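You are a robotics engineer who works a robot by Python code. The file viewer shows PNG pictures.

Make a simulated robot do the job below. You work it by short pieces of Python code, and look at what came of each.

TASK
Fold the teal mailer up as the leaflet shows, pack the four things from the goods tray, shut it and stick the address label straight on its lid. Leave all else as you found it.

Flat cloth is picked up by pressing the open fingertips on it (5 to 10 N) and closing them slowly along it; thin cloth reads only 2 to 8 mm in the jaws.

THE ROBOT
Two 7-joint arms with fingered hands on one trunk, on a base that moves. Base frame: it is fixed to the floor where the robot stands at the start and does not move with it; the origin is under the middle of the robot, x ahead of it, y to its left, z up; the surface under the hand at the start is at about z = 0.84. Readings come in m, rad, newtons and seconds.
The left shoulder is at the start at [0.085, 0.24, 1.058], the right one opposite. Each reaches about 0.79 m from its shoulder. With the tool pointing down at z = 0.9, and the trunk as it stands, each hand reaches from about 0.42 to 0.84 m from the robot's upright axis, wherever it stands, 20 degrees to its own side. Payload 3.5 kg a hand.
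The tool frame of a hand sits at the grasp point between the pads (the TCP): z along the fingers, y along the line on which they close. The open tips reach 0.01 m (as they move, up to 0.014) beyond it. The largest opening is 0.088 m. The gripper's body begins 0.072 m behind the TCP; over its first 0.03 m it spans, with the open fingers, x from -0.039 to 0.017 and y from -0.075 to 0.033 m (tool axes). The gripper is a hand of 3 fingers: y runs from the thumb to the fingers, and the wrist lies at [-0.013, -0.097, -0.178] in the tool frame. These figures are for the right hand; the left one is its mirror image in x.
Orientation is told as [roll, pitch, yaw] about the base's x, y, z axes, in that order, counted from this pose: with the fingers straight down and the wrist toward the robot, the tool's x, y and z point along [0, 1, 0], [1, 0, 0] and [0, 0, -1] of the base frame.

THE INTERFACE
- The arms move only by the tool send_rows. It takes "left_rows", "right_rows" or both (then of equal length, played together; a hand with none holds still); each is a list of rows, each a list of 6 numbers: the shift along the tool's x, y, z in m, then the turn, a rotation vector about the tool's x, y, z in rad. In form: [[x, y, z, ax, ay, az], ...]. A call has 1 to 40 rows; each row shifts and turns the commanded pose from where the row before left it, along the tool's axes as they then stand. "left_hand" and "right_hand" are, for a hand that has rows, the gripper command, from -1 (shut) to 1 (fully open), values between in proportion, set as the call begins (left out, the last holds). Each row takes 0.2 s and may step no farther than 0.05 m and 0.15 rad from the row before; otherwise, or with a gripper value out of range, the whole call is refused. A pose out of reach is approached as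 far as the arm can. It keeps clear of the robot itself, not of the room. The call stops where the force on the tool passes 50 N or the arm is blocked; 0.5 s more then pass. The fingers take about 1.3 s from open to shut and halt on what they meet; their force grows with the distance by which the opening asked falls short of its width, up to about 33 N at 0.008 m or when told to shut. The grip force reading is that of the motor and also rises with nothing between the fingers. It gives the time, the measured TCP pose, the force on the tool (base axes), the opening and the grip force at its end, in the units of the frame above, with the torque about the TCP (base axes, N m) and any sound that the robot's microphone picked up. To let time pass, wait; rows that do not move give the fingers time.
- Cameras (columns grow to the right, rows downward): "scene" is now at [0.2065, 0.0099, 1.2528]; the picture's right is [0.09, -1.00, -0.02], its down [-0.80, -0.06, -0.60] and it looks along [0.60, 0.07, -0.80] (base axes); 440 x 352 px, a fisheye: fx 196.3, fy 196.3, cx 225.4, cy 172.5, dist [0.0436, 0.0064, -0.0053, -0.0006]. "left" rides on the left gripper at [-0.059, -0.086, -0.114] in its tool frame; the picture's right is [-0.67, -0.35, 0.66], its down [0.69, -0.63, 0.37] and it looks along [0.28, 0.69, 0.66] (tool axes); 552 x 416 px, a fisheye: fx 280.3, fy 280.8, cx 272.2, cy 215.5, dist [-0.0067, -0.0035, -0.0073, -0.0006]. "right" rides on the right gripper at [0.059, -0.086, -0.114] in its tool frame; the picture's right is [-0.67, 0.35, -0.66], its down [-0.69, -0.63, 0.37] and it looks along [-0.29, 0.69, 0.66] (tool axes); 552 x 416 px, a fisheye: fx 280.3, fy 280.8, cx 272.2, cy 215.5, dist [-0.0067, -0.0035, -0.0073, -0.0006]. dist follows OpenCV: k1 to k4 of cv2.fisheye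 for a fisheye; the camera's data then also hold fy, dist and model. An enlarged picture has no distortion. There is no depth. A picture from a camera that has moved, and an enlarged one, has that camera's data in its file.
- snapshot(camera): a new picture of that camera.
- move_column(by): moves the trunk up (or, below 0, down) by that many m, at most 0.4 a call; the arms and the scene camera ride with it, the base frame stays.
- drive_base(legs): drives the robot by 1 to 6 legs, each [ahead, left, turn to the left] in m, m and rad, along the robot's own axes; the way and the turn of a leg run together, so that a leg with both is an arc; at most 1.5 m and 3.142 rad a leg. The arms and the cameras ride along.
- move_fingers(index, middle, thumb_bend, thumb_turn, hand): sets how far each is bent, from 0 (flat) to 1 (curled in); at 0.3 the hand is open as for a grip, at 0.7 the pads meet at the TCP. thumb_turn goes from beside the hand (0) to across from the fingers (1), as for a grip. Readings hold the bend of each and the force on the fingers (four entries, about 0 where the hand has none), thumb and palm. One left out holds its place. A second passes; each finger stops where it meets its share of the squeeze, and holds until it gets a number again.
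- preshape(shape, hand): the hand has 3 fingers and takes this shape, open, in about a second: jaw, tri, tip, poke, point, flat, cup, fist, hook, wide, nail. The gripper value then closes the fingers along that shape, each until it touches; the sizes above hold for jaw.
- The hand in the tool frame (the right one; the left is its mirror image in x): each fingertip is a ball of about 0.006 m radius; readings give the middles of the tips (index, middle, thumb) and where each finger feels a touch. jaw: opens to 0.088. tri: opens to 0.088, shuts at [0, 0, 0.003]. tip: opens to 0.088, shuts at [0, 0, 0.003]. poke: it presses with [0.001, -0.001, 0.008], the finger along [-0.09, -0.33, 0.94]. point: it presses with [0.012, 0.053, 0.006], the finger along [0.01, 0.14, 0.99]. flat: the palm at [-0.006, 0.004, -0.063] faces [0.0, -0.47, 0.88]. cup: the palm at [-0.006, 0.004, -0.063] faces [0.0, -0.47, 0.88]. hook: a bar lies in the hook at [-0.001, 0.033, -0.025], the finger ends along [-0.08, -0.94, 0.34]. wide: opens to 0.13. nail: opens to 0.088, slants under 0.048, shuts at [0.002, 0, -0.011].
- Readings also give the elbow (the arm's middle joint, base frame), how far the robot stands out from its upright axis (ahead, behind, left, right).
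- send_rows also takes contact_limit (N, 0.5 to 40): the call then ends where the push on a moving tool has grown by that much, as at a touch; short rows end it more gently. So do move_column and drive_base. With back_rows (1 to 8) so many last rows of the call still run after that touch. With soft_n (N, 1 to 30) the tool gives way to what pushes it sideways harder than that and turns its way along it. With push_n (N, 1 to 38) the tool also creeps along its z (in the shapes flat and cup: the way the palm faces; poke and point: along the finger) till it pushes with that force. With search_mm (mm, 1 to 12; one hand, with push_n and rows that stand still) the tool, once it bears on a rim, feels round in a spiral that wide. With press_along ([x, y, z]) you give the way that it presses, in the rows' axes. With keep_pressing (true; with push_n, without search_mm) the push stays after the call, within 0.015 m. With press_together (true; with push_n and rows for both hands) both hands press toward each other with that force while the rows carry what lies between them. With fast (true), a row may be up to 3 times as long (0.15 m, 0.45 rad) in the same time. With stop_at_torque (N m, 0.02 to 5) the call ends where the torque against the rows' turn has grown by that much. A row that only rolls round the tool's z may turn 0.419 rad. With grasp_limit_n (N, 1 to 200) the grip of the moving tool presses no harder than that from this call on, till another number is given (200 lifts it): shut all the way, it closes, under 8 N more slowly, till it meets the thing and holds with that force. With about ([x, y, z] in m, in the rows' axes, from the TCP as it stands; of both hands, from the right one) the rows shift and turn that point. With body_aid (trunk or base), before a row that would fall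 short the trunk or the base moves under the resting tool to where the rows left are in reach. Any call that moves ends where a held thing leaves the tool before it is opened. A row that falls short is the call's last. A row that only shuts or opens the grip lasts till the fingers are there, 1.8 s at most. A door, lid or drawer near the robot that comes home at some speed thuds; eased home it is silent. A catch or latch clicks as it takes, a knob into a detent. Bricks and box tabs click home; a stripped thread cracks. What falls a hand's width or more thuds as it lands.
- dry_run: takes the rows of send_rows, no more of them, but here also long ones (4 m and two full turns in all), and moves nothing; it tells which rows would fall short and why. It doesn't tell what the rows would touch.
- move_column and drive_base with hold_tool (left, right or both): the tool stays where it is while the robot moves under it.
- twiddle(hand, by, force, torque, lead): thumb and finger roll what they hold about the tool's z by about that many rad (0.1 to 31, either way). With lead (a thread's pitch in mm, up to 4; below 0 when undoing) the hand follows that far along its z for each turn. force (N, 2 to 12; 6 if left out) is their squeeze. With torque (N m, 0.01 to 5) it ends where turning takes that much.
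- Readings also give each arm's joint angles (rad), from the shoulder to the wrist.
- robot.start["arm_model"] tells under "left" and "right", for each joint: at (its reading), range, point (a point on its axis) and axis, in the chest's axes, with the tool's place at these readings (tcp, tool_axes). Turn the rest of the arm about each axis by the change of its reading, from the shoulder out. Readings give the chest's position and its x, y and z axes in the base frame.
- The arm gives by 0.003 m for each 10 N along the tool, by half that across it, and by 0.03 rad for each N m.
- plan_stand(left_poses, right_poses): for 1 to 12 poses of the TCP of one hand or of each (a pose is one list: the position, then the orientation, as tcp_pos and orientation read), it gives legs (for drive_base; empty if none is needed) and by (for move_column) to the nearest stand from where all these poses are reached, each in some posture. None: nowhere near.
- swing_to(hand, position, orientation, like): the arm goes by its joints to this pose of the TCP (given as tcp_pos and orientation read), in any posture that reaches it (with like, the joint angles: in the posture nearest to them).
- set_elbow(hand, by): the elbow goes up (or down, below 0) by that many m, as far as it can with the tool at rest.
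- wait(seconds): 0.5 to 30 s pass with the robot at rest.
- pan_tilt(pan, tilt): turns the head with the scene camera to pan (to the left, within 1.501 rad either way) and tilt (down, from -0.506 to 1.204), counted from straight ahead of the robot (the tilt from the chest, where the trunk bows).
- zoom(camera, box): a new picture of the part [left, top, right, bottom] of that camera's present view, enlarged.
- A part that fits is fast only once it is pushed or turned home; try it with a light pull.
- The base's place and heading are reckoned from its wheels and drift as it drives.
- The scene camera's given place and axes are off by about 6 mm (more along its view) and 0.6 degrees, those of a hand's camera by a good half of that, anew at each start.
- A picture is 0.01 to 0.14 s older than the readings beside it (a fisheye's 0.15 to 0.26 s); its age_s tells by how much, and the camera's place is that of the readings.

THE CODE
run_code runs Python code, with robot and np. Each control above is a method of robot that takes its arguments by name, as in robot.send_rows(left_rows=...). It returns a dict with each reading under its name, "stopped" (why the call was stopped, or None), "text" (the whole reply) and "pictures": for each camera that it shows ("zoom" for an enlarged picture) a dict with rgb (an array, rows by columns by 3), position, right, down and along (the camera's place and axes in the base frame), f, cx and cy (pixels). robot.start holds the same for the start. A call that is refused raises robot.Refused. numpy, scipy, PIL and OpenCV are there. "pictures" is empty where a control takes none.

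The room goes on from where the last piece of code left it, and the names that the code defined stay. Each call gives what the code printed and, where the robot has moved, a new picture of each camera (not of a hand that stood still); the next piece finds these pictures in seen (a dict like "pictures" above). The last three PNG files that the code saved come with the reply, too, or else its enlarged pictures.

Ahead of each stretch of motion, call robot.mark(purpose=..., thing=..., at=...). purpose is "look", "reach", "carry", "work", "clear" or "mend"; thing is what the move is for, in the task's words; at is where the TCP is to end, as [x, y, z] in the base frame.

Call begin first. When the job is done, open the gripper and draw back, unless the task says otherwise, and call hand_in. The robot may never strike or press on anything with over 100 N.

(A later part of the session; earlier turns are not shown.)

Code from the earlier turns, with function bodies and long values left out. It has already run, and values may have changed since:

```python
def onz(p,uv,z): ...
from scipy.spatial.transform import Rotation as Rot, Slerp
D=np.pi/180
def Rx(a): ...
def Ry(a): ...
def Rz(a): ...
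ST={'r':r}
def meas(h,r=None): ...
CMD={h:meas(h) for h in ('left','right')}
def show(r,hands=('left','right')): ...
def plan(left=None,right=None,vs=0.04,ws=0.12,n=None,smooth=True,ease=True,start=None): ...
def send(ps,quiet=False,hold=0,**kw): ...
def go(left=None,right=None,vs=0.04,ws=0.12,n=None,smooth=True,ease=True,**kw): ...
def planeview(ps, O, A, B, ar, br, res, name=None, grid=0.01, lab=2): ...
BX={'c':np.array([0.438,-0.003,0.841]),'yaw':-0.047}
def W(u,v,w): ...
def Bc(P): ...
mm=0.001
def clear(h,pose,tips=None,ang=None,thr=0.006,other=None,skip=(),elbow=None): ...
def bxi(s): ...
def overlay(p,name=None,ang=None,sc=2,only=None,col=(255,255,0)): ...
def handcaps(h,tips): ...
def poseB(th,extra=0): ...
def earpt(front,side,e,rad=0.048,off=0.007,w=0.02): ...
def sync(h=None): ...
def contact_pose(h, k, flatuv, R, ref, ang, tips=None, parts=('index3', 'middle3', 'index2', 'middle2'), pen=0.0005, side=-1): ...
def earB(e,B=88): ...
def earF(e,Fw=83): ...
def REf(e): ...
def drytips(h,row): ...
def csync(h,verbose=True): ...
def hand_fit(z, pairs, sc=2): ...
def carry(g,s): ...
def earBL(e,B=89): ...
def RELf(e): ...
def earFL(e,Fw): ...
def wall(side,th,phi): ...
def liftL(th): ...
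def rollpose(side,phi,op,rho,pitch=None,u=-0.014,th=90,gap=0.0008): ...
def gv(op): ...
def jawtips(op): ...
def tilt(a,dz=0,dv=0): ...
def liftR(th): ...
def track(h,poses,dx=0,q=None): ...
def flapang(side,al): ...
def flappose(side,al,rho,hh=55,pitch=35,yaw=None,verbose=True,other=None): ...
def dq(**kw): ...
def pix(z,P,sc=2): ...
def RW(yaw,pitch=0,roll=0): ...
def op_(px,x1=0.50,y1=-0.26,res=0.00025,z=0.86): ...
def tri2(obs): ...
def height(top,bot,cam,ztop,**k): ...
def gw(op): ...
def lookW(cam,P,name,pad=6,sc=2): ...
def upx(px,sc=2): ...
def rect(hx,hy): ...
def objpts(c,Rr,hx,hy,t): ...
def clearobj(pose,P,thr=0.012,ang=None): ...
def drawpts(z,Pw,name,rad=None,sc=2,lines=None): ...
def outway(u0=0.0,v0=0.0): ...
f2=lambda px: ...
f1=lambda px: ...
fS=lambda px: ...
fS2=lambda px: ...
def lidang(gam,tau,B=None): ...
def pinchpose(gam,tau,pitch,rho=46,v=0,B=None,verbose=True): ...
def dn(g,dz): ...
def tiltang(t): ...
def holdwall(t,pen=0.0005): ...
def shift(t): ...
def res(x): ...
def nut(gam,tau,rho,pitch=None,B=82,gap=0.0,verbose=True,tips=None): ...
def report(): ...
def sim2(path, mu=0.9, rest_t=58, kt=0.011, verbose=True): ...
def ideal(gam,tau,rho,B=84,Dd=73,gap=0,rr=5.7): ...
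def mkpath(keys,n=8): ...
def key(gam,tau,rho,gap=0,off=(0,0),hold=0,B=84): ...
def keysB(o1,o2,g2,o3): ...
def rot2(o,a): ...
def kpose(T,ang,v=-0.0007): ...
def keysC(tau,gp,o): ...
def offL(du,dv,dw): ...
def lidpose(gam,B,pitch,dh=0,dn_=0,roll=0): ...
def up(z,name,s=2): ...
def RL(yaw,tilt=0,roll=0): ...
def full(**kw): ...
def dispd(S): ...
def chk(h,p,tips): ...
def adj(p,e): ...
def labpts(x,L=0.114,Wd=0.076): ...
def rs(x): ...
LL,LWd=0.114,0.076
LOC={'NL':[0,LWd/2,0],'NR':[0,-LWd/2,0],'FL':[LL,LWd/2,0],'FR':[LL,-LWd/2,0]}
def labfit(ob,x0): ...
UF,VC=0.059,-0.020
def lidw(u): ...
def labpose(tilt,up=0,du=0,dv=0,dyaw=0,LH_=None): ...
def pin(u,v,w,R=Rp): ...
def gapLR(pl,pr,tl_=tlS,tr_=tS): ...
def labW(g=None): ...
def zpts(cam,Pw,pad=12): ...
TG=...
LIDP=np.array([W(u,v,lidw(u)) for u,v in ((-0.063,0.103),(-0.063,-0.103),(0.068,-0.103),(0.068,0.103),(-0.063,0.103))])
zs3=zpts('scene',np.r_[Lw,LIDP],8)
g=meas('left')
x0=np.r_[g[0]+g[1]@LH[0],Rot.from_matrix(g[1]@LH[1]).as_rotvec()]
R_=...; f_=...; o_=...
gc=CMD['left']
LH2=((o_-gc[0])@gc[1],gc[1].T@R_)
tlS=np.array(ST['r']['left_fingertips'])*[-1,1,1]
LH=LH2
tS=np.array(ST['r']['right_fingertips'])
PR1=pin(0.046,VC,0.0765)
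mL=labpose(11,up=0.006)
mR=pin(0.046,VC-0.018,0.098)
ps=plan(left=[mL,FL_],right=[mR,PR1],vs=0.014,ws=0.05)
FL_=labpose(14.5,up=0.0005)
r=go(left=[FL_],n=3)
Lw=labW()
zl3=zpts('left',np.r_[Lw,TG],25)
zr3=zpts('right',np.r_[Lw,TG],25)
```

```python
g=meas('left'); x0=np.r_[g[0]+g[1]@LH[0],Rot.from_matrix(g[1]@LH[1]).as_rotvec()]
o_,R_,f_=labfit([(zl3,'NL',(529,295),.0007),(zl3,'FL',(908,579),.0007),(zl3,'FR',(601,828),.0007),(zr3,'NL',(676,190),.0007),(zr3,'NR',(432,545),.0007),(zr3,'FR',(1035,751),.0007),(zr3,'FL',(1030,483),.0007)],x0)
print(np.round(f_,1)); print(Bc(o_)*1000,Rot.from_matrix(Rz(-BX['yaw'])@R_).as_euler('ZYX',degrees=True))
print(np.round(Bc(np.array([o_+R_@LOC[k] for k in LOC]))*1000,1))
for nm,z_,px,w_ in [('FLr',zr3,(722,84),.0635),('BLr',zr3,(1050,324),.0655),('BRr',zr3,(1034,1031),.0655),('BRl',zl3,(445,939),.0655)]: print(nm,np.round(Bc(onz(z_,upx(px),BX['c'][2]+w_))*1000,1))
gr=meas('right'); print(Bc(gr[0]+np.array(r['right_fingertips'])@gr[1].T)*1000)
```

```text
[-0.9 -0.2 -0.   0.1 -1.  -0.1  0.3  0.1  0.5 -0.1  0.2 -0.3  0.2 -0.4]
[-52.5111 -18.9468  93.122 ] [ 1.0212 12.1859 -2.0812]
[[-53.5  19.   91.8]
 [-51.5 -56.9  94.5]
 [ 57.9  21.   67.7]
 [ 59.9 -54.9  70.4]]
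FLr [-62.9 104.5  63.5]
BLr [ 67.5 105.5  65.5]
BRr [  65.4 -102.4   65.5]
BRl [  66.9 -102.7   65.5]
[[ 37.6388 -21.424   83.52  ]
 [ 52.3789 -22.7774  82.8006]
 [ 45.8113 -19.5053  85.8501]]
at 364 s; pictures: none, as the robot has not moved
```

```python
csync('left'); gc=CMD['left']; LH=((o_-gc[0])@gc[1],gc[1].T@R_)
Rl=Rz(BX['yaw'])@Ry(14*D)@Rx(-1*D); far=W(0.059,VC+0.0005,lidw(0.059)+0.0005); R=Rl@LH[1].T; FL_=(far-Rl@[LL,0,0]-R@LH[0],R)
print((FL_[0]-gc[0])*1000,np.degrees(Rot.from_matrix(R@gc[1].T).as_rotvec()))
robot.mark(purpose='carry',thing='address label',at=[float(x) for x in FL_[0]])
PR2=(CMD['right'][0]+Rz(BX['yaw'])@np.array([0.001,0.001,-0.003]),CMD['right'][1])
r=go(left=[FL_],right=[PR2],n=2)
robot.mark(purpose='work',thing='address label',at=[float(x) for x in PR2[0]-[0,0,0.005]])
pa=[float(x) for x in CMD['right'][1].T@[0,0,-1]]
r=send({'right':[CMD['right']]*4},push_n=3,press_along=pa,keep_pressing=True)
print(r['left_force'],r['right_force'],r['left_finger forces'])
gr=meas('right'); print(Bc(gr[0]+np.array(r['right_fingertips'])@gr[1].T)*1000)
Lw=labW()
zl3=zpts('left',np.r_[Lw,TG],25); drawpts(zl3,list(Lw),'zl.png',lines=[TG,LIDP])
zr3=zpts('right',np.r_[Lw,TG],25); drawpts(zr3,list(Lw),'zr.png',lines=[TG,LIDP])
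```

```text
left cmd shift [-0.     -0.0002  0.0003] rot [-0.0004  0.0002  0.0005] vs measured [0.     0.0012 0.0003]
[ 0.7183 -0.7745 -0.0189] [ 1.2535  1.6819 -1.266 ]
t 364.7 stopped None
  left p [0.4472 0.043  0.9314] o [ -0.7  67.8 171.2] F [-0.2, 0.0, 0.3] T [0.0, -0.02, 0.01] op 0.0 gf 9.5 ff [6.1, 3.7, 0.0, 0.0, 9.9, 0.0] q [ 1.32  0.53 -0.74  1.97  1.69 -2.43 -1.08]
  right p [0.5373 0.0345 0.923 ] o [ 0.1 -7.7 62.7] F [0.1, 0.3, 0.4] T [0.01, -0.02, 0.03] op 0.0003 gf 33.0 ff [0.1, 0.0, 0.1, 0.0, 0.0, 0.0] q [ 1.44  0.4  -0.56  1.2   1.6  -1.48  0.14]
  >> left_touch: [[-0.006, -0.0011, 0.0032], [0.0087, -0.0028, 0.0021], [-0.0009, -0.0011, 0.002]]
  >> left joints allow a turn about the tool's z of: [3.491, -2.269]
  >> right joints allow a turn about the tool's z of: [2.094, -0.698]
  off left [-0.0016 -0.0015 -0.0007] 0.004
t 365.9 stopped None
  right p [0.5371 0.0349 0.9225] o [ 0.1 -7.7 62.7] F [-1.1, 0.4, 3.4] T [0.04, 0.07, 0.0] op 0.0003 gf 33.2 ff [0.0, 0.0, 0.0, 0.0, 0.1, 0.0] q [ 1.43  0.4  -0.56  1.19  1.6  -1.48  0.14]
  >> left_touch: [[-0.0066, -0.0005, 0.0028], [0.0095, -0.0017, 0.0015], [-0.0017, -0.0025, 0.004]]
  >> right joints allow a turn about the tool's z of: [2.094, -0.698]
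[0.6, 0.3, -0.8] [-1.1, 0.4, 3.4] [6.4, 3.9, 0.0, 0.1, 9.6, 0.0]
[[ 39.3651 -19.0938  79.02  ]
 [ 54.1052 -20.4472  78.3006]
 [ 47.5376 -17.1751  81.3501]]
at 366 s; pictures: scene, right, left, zl.png, zr.png
```

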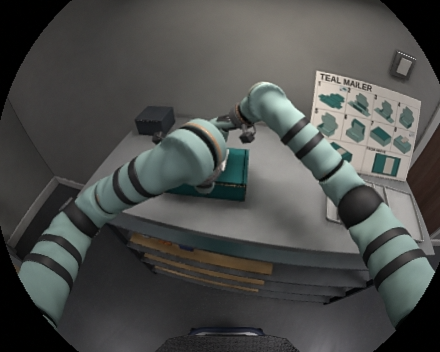

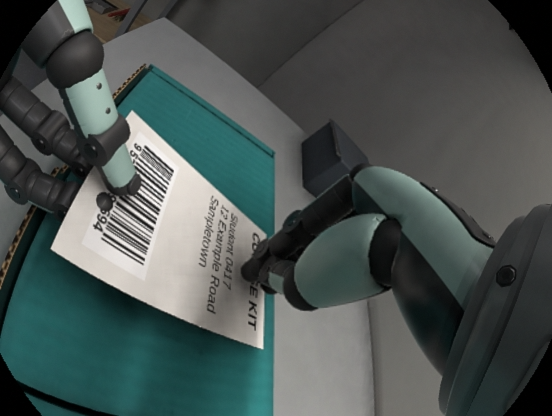

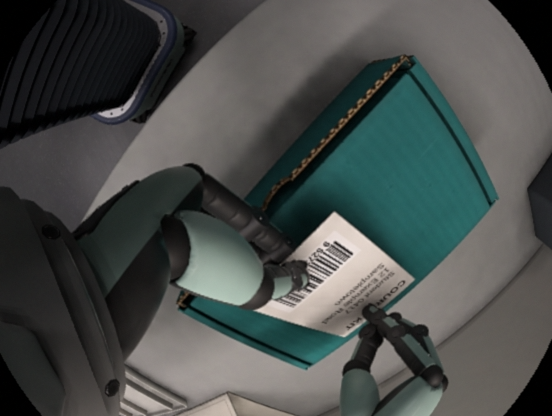

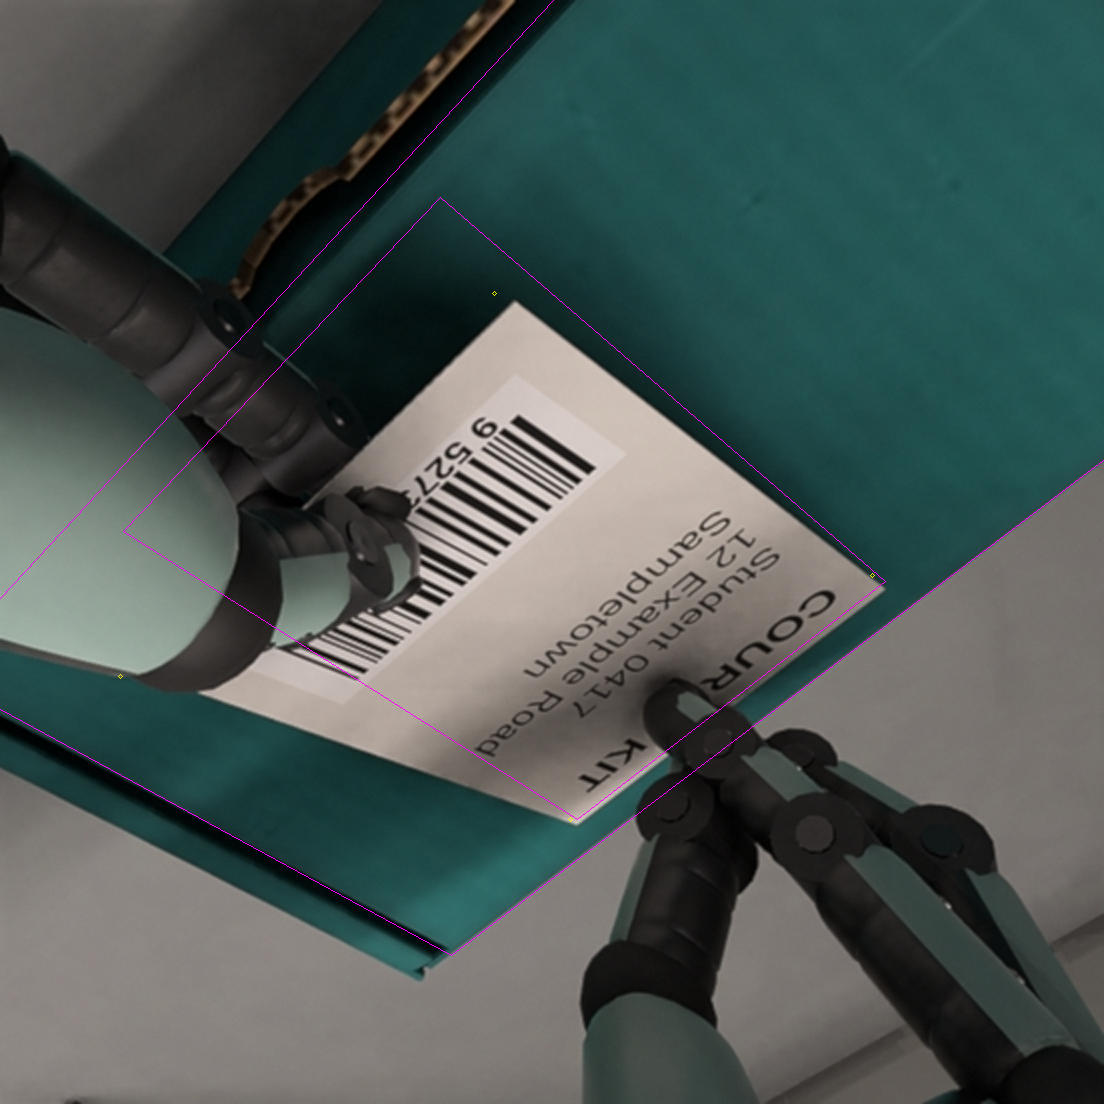

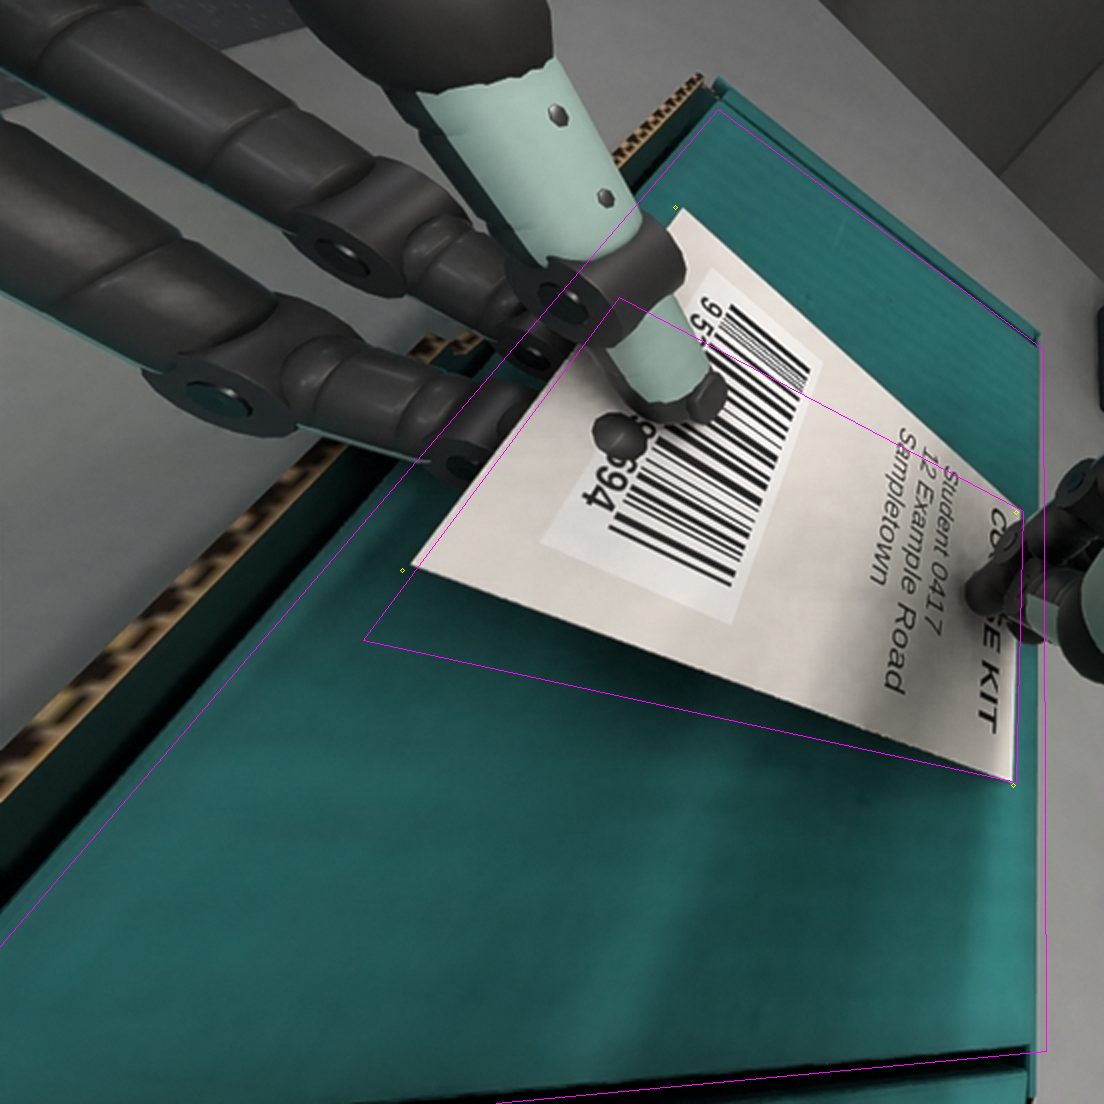

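```python
print(r['text'])
tw=gr[0]+np.array(r['right_fingertips'])@gr[1].T
z=zpts('left',tw,30); drawpts(z,list(tw),'zl.png',rad=0.006)
z=zpts('right',tw,35); drawpts(z,list(tw),'zr.png',rad=0.006)
z=zpts('scene',tw,40); drawpts(z,list(tw),'zs.png')
```

```text
t: 365.9
left_tcp_pos: [0.4471, 0.043, 0.9313]
left_orientation: [-0.013, 1.183, 2.988]
left_force: [0.6, 0.3, -0.8]
left_mean force: [-0.13, -0.09, -0.71]
left_ft_torque: [0.01, -0.01, 0.0]
left_opening: 0.0
left_grip_force: 9.9
left_shape: jaw
left_bend: [0.71, 0.71, 0.7, 1.0]
left_finger forces: [6.4, 3.9, 0.0, 0.1, 9.6, 0.0]
left_fingertips: [[-0.0062, 0.0025, 0.0026], [0.0089, 0.0026, 0.0031], [-0.001, -0.0066, 0.0022]]
left_touch: [[-0.0066, -0.0005, 0.0028], [0.0095, -0.0017, 0.0015], [-0.0017, -0.0025, 0.004]]
left_joint angles: [1.318, 0.534, -0.745, 1.969, 1.688, -2.428, -1.082]
left_elbow: [0.2716, 0.3018, 0.9618]
right_tcp_pos: [0.5371, 0.0349, 0.9225]
right_orientation: [0.002, -0.135, 1.094]
right_force: [-1.1, 0.4, 3.4]
right_mean force: [0.15, -0.06, 2.44]
right_still pressing with: 3
right_ft_torque: [0.04, 0.07, 0.0]
right_opening: 0.0003
right_grip_force: 33.2
right_shape: wide
right_bend: [0.72, 0.72, 0.77, 1.0]
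right_finger forces: [0.0, 0.0, 0.0, 0.0, 0.1, 0.0]
right_fingertips: [[0.0051, -0.003, 0.0015], [-0.0092, 0.0007, 0.0027], [-0.0019, 0.0019, -0.0002]]
right_joint angles: [1.433, 0.396, -0.559, 1.194, 1.599, -1.477, 0.14]
right_elbow: [0.284, -0.2525, 0.987]
right joints allow a turn about the tool's z of: [2.094, -0.698]
trunk travel left (down, up): [-0.15, 0.304]
robot x, y, heading: [-0.1091, -0.0019, 0.003]
stands out: [0.679, 0.238, 0.366, 0.33]
chest position: [-0.0621, -0.0005, 1.0674]
chest axes: [[0.9694, 0.0016, -0.2457], [-0.0017, 1.0, 0.0], [0.2457, 0.0004, 0.9694]]
head pan, tilt: [-0.002, 0.548]
at 366 s; pictures: zl.png, zr.png, zs.png
```

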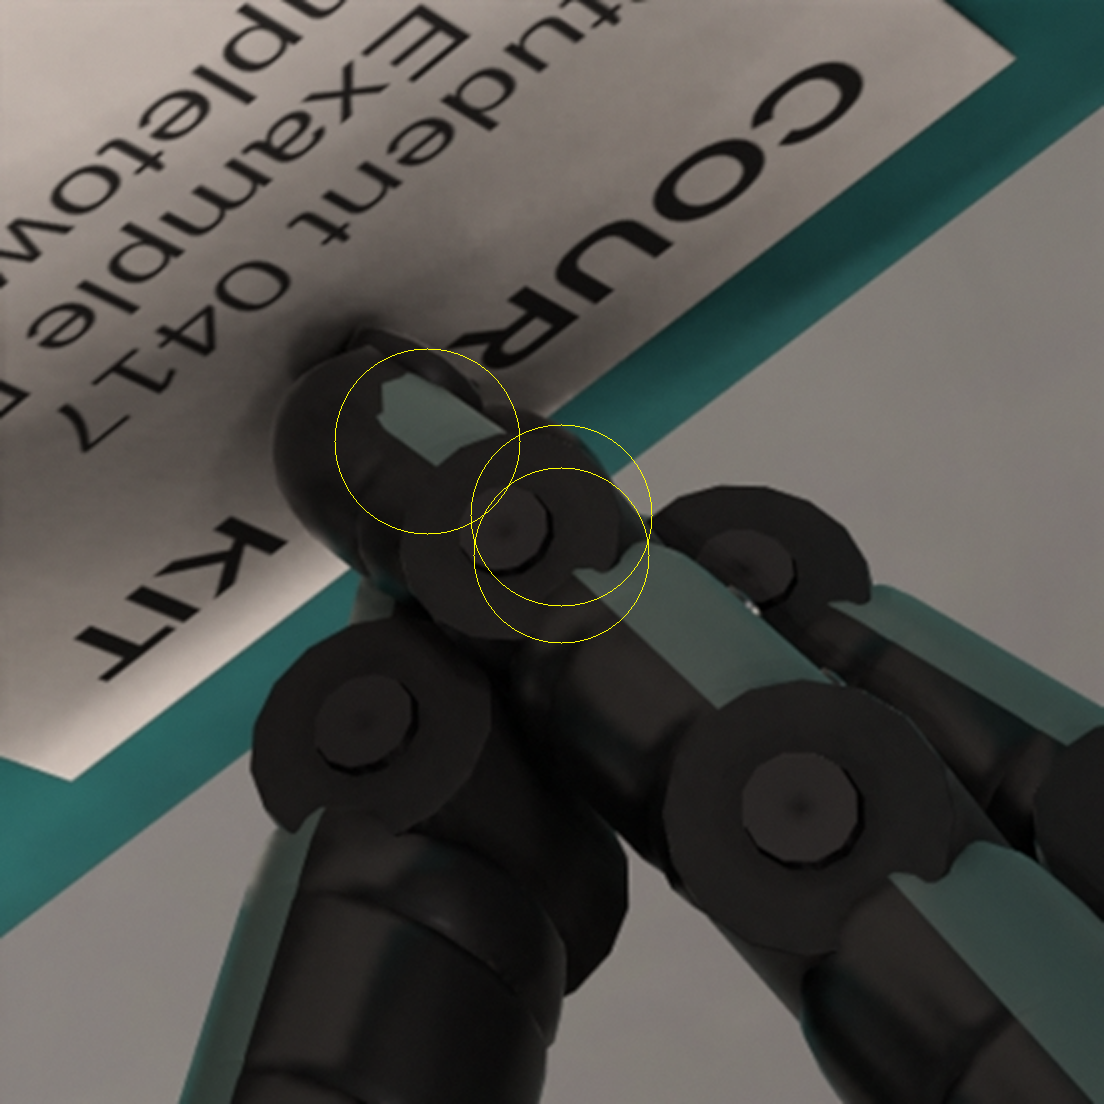

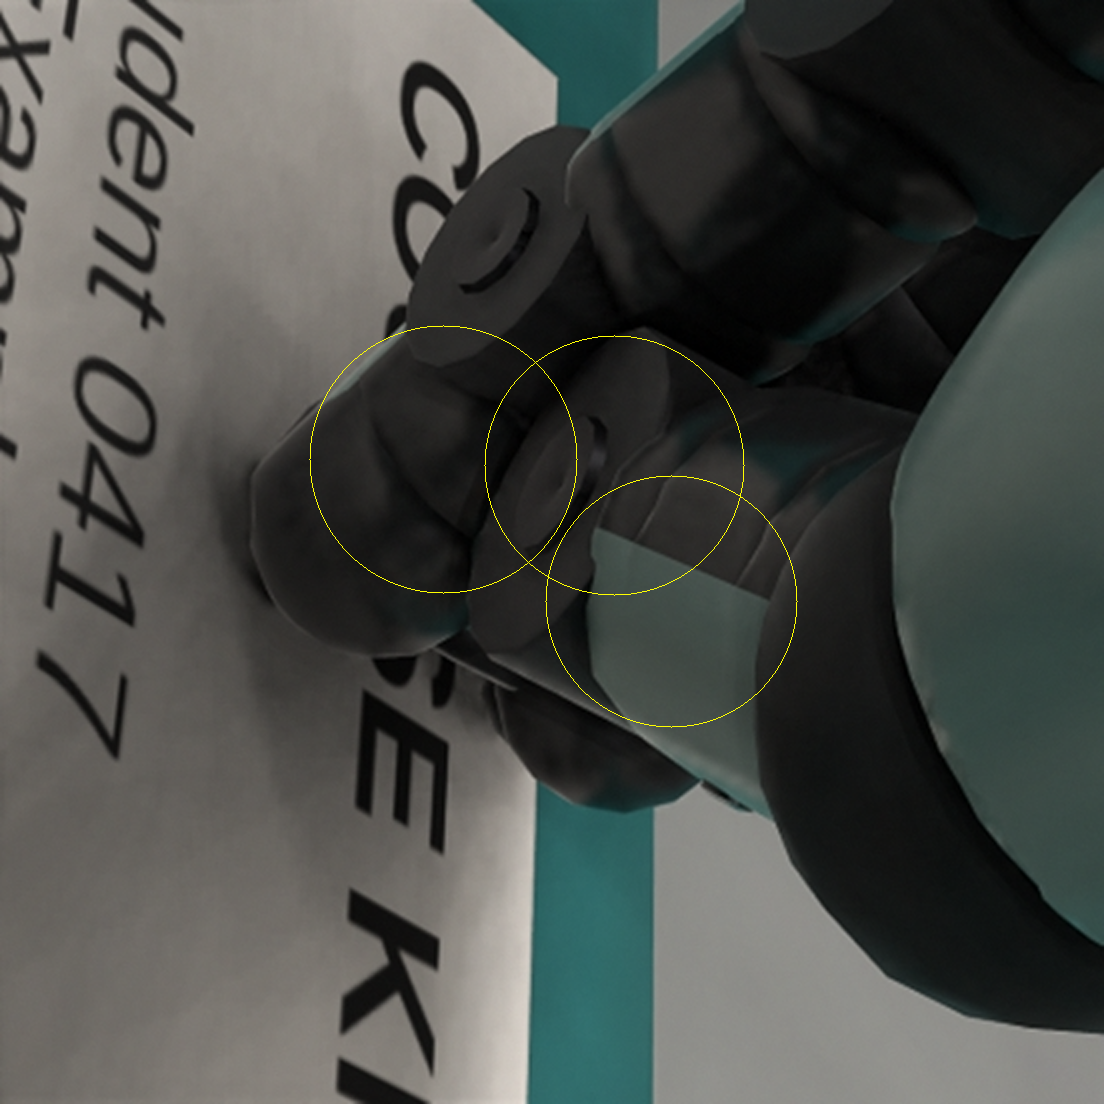

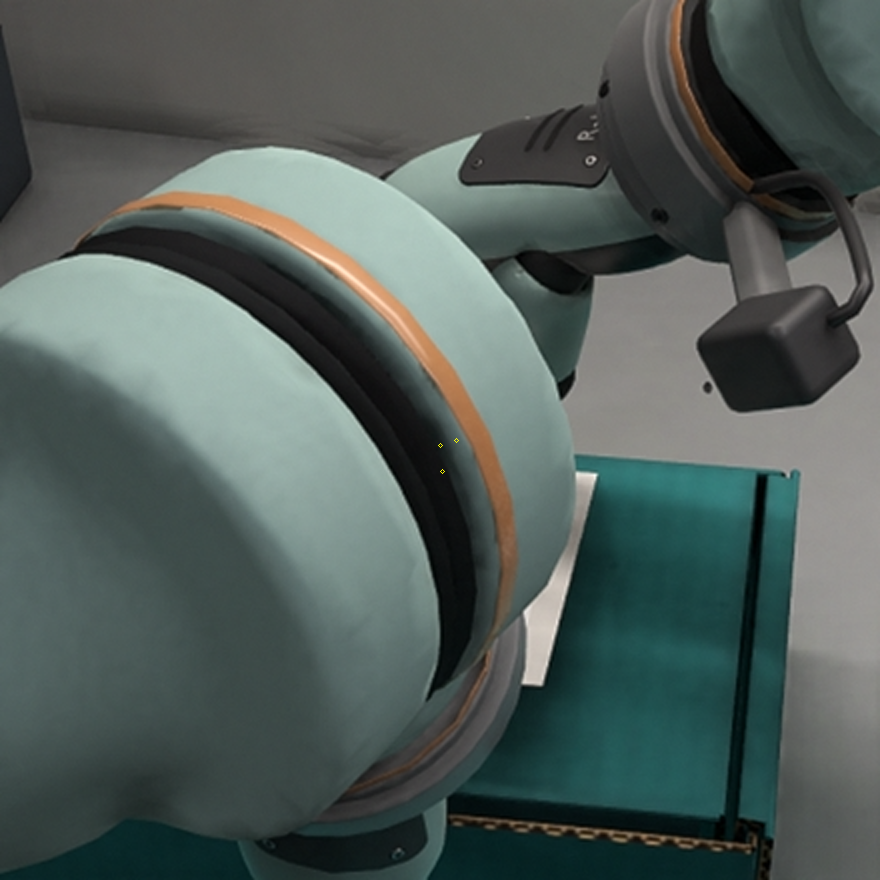

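```python
gc=CMD['left']; Rb=Rz(BX['yaw'])
WO=[(gc[0]+Rb@np.array([du,0,dw])*mm,gc[1]) for du,dw in [(-6,-1.2),(-12,-3),(-18,-4.5),(-30,-4.5)]]
robot.mark(purpose='clear',thing='address label',at=[float(x) for x in WO[-1][0]])
r=robot.move_fingers(thumb_bend=0.55,hand='left'); ST['r']=r; show(r,('left',)); print(r['left_fingertips'],r['right_force'])
r=go(left=WO,vs=0.005)
print(r['text'])
zl3=zpts('left',TG,40); drawpts(zl3,[],'zl.png',lines=[TG,LIDP])
zr3=zpts('right',TG,40); drawpts(zr3,[],'zr.png',lines=[TG,LIDP])
```

```text
t 367.2 stopped None
  left p [0.4472 0.043  0.9314] o [ -0.7  67.8 171.3] F [-0.5, -0.3, -1.4] T [0.03, 0.02, -0.05] op 0.01 gf 0.6 ff [0.8, 0.0, 0.0, 0.0, 0.0, 0.0] q [ 1.32  0.53 -0.74  1.97  1.69 -2.43 -1.08]
  >> left_touch: [[-0.0059, -0.0039, 0.0029], -, -]
[[-0.0056, 0.001, 0.0029], [0.009, 0.0034, 0.0034], [0.001, -0.0226, 0.0019]] [0.0, -0.9, 4.3]
t 369.2 stopped None
  left p [0.4191 0.0483 0.9286] o [ -0.8  67.7 171.3] F [0.0, 0.1, 0.4] T [0.0, -0.01, 0.01] op 0.0096 gf 0.1 ff [0.0, 0.0, 0.1, 0.1, 0.0, 0.1] q [ 1.33  0.59 -0.81  2.09  1.76 -2.44 -0.95]
  >> left joints allow a turn about the tool's z of: [3.491, -2.094]
t: 369.2
left_tcp_pos: [0.4191, 0.0483, 0.9286]
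left_orientation: [-0.014, 1.182, 2.989]
left_force: [0.0, 0.1, 0.4]
left_ft_torque: [0.0, -0.01, 0.01]
left_opening: 0.0096
left_grip_force: 0.1
left_shape: fingers
left_bend: [0.7, 0.71, 0.6, 1.0]
left_finger forces: [0.0, 0.0, 0.1, 0.1, 0.0, 0.1]
left_fingertips: [[-0.0056, 0.001, 0.0029], [0.009, 0.0034, 0.0034], [0.001, -0.0226, 0.0019]]
left_joint angles: [1.333, 0.59, -0.808, 2.087, 1.758, -2.445, -0.948]
left_elbow: [0.2708, 0.3124, 0.9694]
right_tcp_pos: [0.5361, 0.0342, 0.9178]
right_orientation: [0.002, -0.135, 1.094]
right_force: [1.0, -0.8, -0.3]
right_still pressing with: 3
right_ft_torque: [-0.03, 0.04, 0.06]
right_opening: 0.0003
right_grip_force: 33.0
right_shape: wide
right_bend: [0.72, 0.72, 0.77, 1.0]
right_finger forces: [0.1, 0.1, 0.1, 0.0, 0.0, 0.0]
right_fingertips: [[0.0051, -0.003, 0.0015], [-0.0092, 0.0007, 0.0027], [-0.0019, 0.0019, -0.0002]]
right_joint angles: [1.422, 0.396, -0.56, 1.199, 1.592, -1.47, 0.136]
right_elbow: [0.2846, -0.2489, 0.9814]
left joints allow a turn about the tool's z of: [3.491, -2.094]
trunk travel left (down, up): [-0.15, 0.304]
robot x, y, heading: [-0.1091, -0.0019, 0.003]
stands out: [0.678, 0.238, 0.379, 0.331]
chest position: [-0.0617, -0.0004, 1.0674]
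chest axes: [[0.9693, 0.0016, -0.246], [-0.0017, 1.0, -0.0001], [0.246, 0.0005, 0.9693]]
head pan, tilt: [-0.002, 0.548]
at 369 s; pictures: scene, right, left, zl.png, zr.png
```

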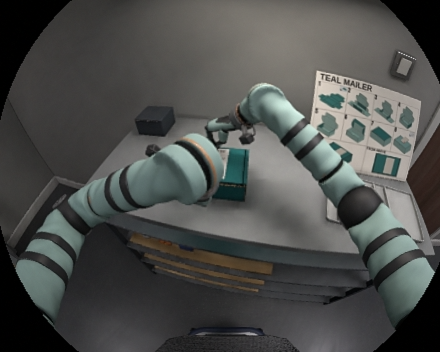

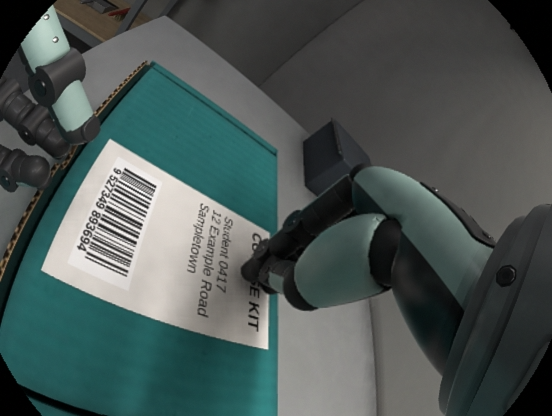

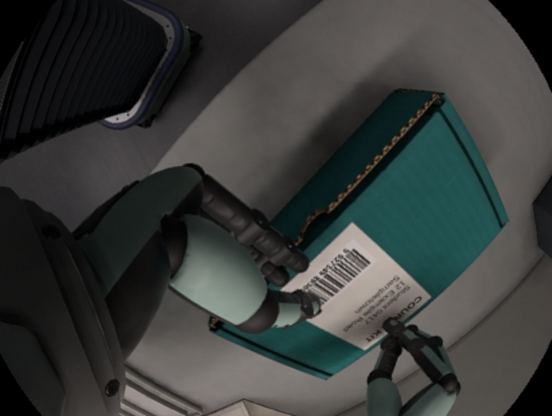

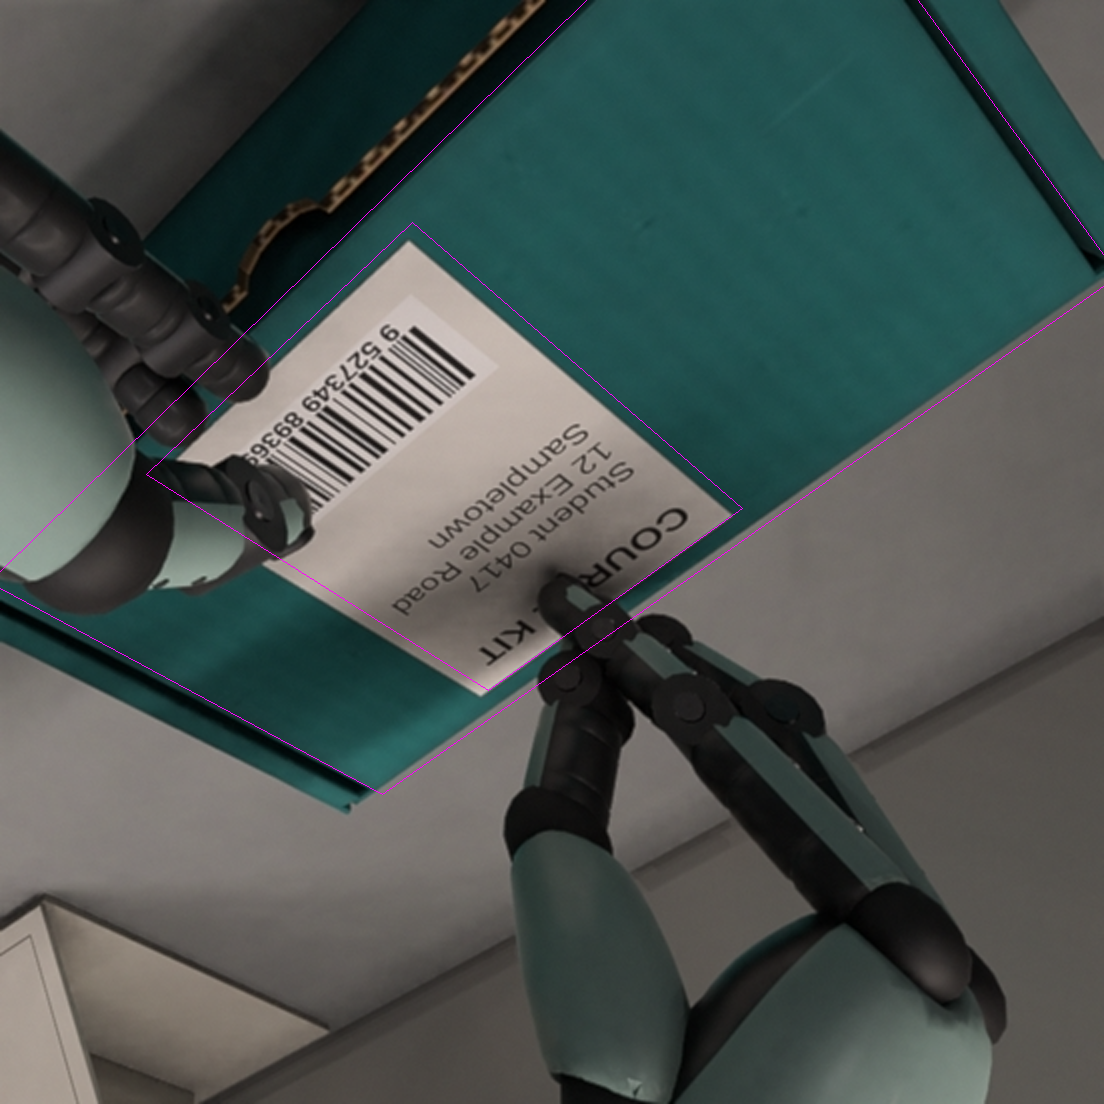

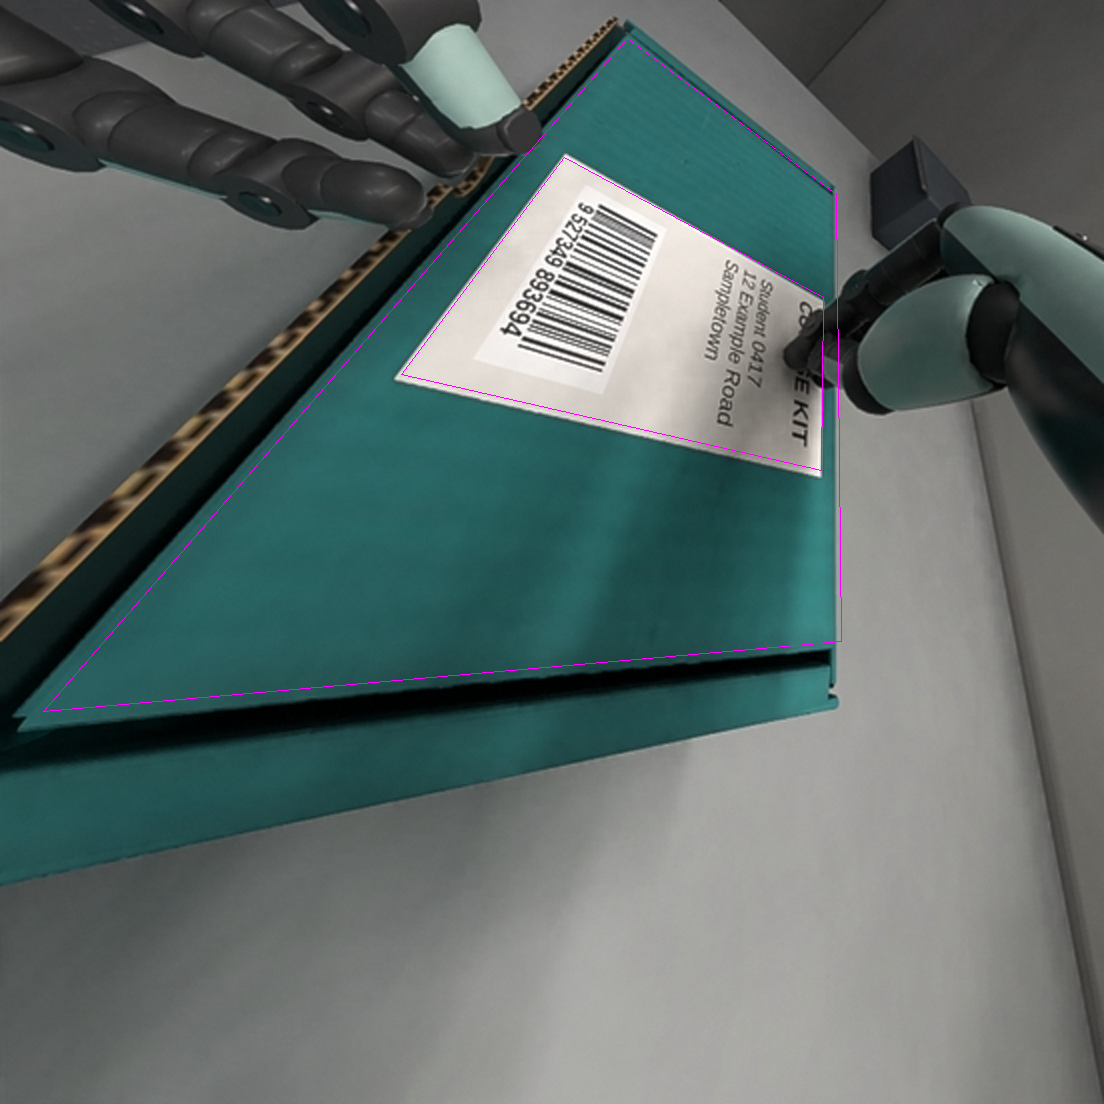

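```python
csync('right'); csync('left'); gc=CMD['left']; gr0=meas('right')
Lf=(np.array([0.45,0.30,0.985]),RL(-15,20))
WLr=[(gc[0]+Rb@np.array([-0.012,0.015,0.022]),gc[1]),(gc[0]+Rb@np.array([-0.012,0.11,0.058]),RL(-11,21)),Lf]
psl=plan(left=WLr,vs=0.04,ws=0.1)
for i,p in enumerate(psl['left']): print(np.round(p[0],3),clear('left',p,jawtips(min(0.088,0.014*(i+1))),thr=0.015),gapLR(p,gr0,jawtips(0.088),tS))
t=dq(left=WLr); print(t); assert 'short' not in t
robot.mark(purpose='work',thing='address label',at=[float(x) for x in gr0[0]])
r=send({'right':[CMD['right']]*3},push_n=10,press_along=pa,keep_pressing=True)
robot.mark(purpose='clear',thing='address label',at=[float(x) for x in Lf[0]])
r=send(psl,left_hand=1)
print(r['right_force'],r['right_tcp_pos'],r['right_fingertips'],[l for l in r['text'].split('\n') if 'pressing' in l or 'sound' in l])
zs3=zpts('scene',LIDP,10); drawpts(zs3,[],'zs.png',lines=[TG,LIDP])
```

```text
right cmd shift [-0.0004 -0.     -0.0041] rot [ 0.0047 -0.0018  0.0037] vs measured [ 0.0008  0.0007 -0.0005]
left cmd shift [-0.0003  0.0004 -0.0002] rot [ 0.0001 -0.0003  0.0001] vs measured [-0.0003  0.0002 -0.0012]
[0.41  0.059 0.944]  (np.str_('thumb1'), np.str_('cam'), 65)
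[0.41  0.087 0.964]  (np.str_('thumb2'), np.str_('cam'), 89)
[0.414 0.119 0.978]  (np.str_('thumb2'), np.str_('palm'), 111)
[0.42  0.153 0.985]  (np.str_('thumb2'), np.str_('palm'), 131)
[0.425 0.188 0.985]  (np.str_('thumb2'), np.str_('palm'), 154)
[0.432 0.223 0.985]  (np.str_('thumb2'), np.str_('palm'), 180)
[0.44  0.257 0.985]  (np.str_('thumb2'), np.str_('palm'), 208)
[0.446 0.285 0.985]  (np.str_('thumb2'), np.str_('palm'), 231)
[0.45  0.3   0.985]  (np.str_('thumb2'), np.str_('index1'), 244)
every row is in reach
t 370.0 stopped None
  right p [0.5377 0.035  0.9155] o [-0.1 -8.  62.8] F [0.2, -0.3, 9.3] T [-0.04, -0.05, 0.03] op 0.0003 gf 32.8 ff [0.0, 0.0, 0.0, 0.0, 0.1, 0.0] q [ 1.42  0.39 -0.56  1.19  1.58 -1.46  0.12]
  >> right joints allow a turn about the tool's z of: [2.269, -0.698]
  off right [-0.0001 -0.0002  0.0028] 0.002
t 372.4 stopped None
  left p [0.4498 0.2998 0.9858] o [  0.6  70.  165.5] F [-0.1, 0.1, -0.5] T [0.0, -0.04, 0.03] op 0.0801 gf 0.0 ff [0.1, 0.0, 0.0, 0.0, 0.0, 0.0] q [ 0.84  0.93  0.07  2.09  1.96 -2.41 -1.83]
  >> left joints allow a turn about the tool's z of: [2.967, -3.316]
[0.2, -1.1, 9.9] [0.5377, 0.0351, 0.9155] [[0.0051, -0.003, 0.0015], [-0.0098, -0.0006, 0.0021], [-0.0019, 0.0019, -0.0002]] ['right_still pressing with: 10']
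at 373 s; pictures: scene, left, zs.png
```

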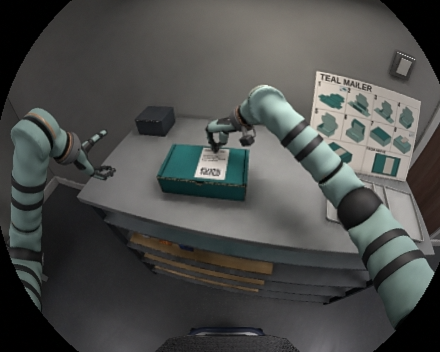

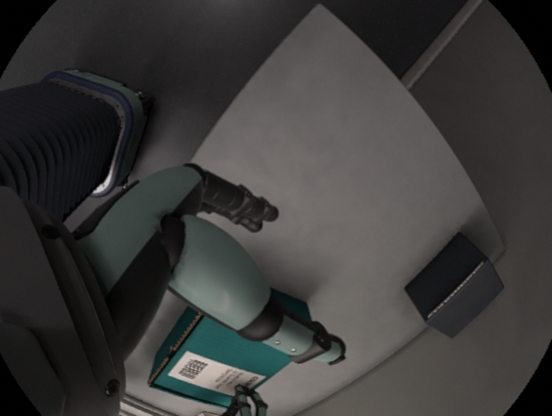

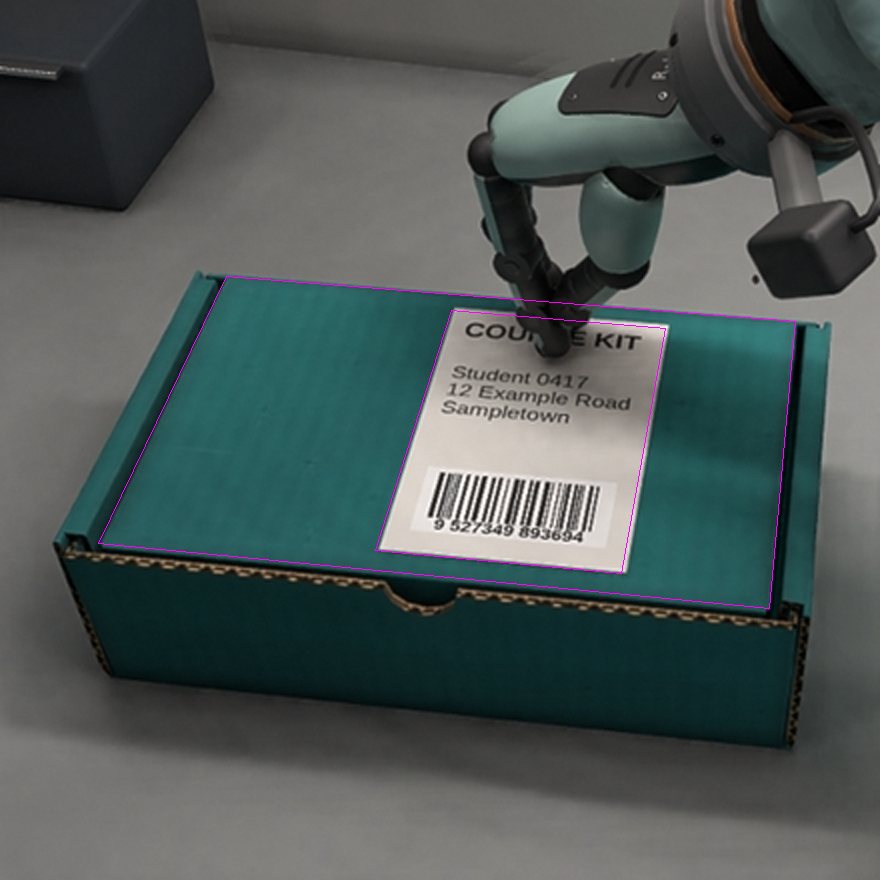

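```python
csync('right'); gc=CMD['right']; gm=meas('right'); print(Bc(gm[0])*1000)
c0=Bc(gm[0])
def rp(u,v,dw=0): return (W(u,v,c0[2]+lidw(u)-lidw(c0[0])+dw),gc[1])
robot.mark(purpose='work',thing='address label',at=[float(x) for x in rp(0.003,VC)[0]])
r=go(right=[rp(c0[0],c0[1],0.005),rp(0.025,VC,0.008),rp(0.004,VC,0.003)],vs=0.015)
r=send({'right':[rp(0.004,VC,0.0),rp(0.004,VC,-0.002),rp(0.004,VC,-0.002),rp(0.004,VC,-0.002),rp(0.004,VC,-0.002)]},push_n=12,press_along=pa)
za=zpts('scene',LIDP,10)
csync('right'); gc2=CMD['right']
r=send({'right':[(gc2[0]+Rb@np.array([du,0,dw])*mm,gc2[1]) for du,dw in [(0,1.5),(-1,2),(-3,2),(-5.5,2)]]},push_n=5,press_along=pa,keep_pressing=True)
print(r['right_force'],Bc(meas('right')[0])*1000)
zb=zpts('scene',LIDP,10)
def top(z,name): return planeview([z],W(0,0,0.064),-Rb[:,1],Rb[:,0],(-0.125,0.125),(-0.085,0.085),0.00025,name,grid=0.02,lab=1)
top(za,'a.png'); top(zb,'b.png')
```

```text
right cmd shift [-0.0015 -0.0002 -0.0015] rot [ 0.0004 -0.0003  0.003 ] vs measured [-0.0015 -0.0001 -0.0043]
[ 45.683  -17.9867  73.9   ]
t 376.5 stopped None
  right p [0.4961 0.0392 0.9173] o [-0.1 -7.8 62.7] F [0.5, -0.6, -0.2] T [0.02, -0.05, 0.0] op 0.0003 gf 32.8 ff [0.1, 0.0, 0.0, 0.0, 0.1, 0.1] q [ 1.36  0.44 -0.59  1.43  1.57 -1.5   0.3 ]
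  >> right joints allow a turn about the tool's z of: [1.92, -1.047]
t 377.8 stopped None
  right p [0.4964 0.0391 0.914 ] o [ 0.  -8.  62.9] F [-1.2, 2.2, 11.5] T [-0.03, -0.06, 0.02] op 0.0003 gf 32.8 ff [0.0, 0.1, 0.0, 0.0, 0.0, 0.0] q [ 1.35  0.44 -0.59  1.42  1.57 -1.49  0.29]
  >> right joints allow a turn about the tool's z of: [1.92, -1.047]
  off right [-0.0003  0.0001  0.0034] 0.002
right cmd shift [ 0.0002 -0.0007 -0.0018] rot [-0.001  -0.002   0.0017] vs measured [ 0.0005 -0.0009 -0.0052]
t 379.8 stopped None
  right p [0.4919 0.0389 0.9141] o [ 0.  -8.  62.7] F [2.6, -0.1, 5.5] T [-0.07, -0.08, 0.0] op 0.0003 gf 33.4 ff [0.0, 0.2, 0.0, 0.1, 0.0, 0.0] q [ 1.34  0.45 -0.6   1.45  1.56 -1.5   0.32]
  >> right joints allow a turn about the tool's z of: [1.92, -1.222]
[2.6, -0.1, 5.5] [ -0.2365 -19.8527  72.5   ]
at 380 s; pictures: scene, right, a.png, b.png
```

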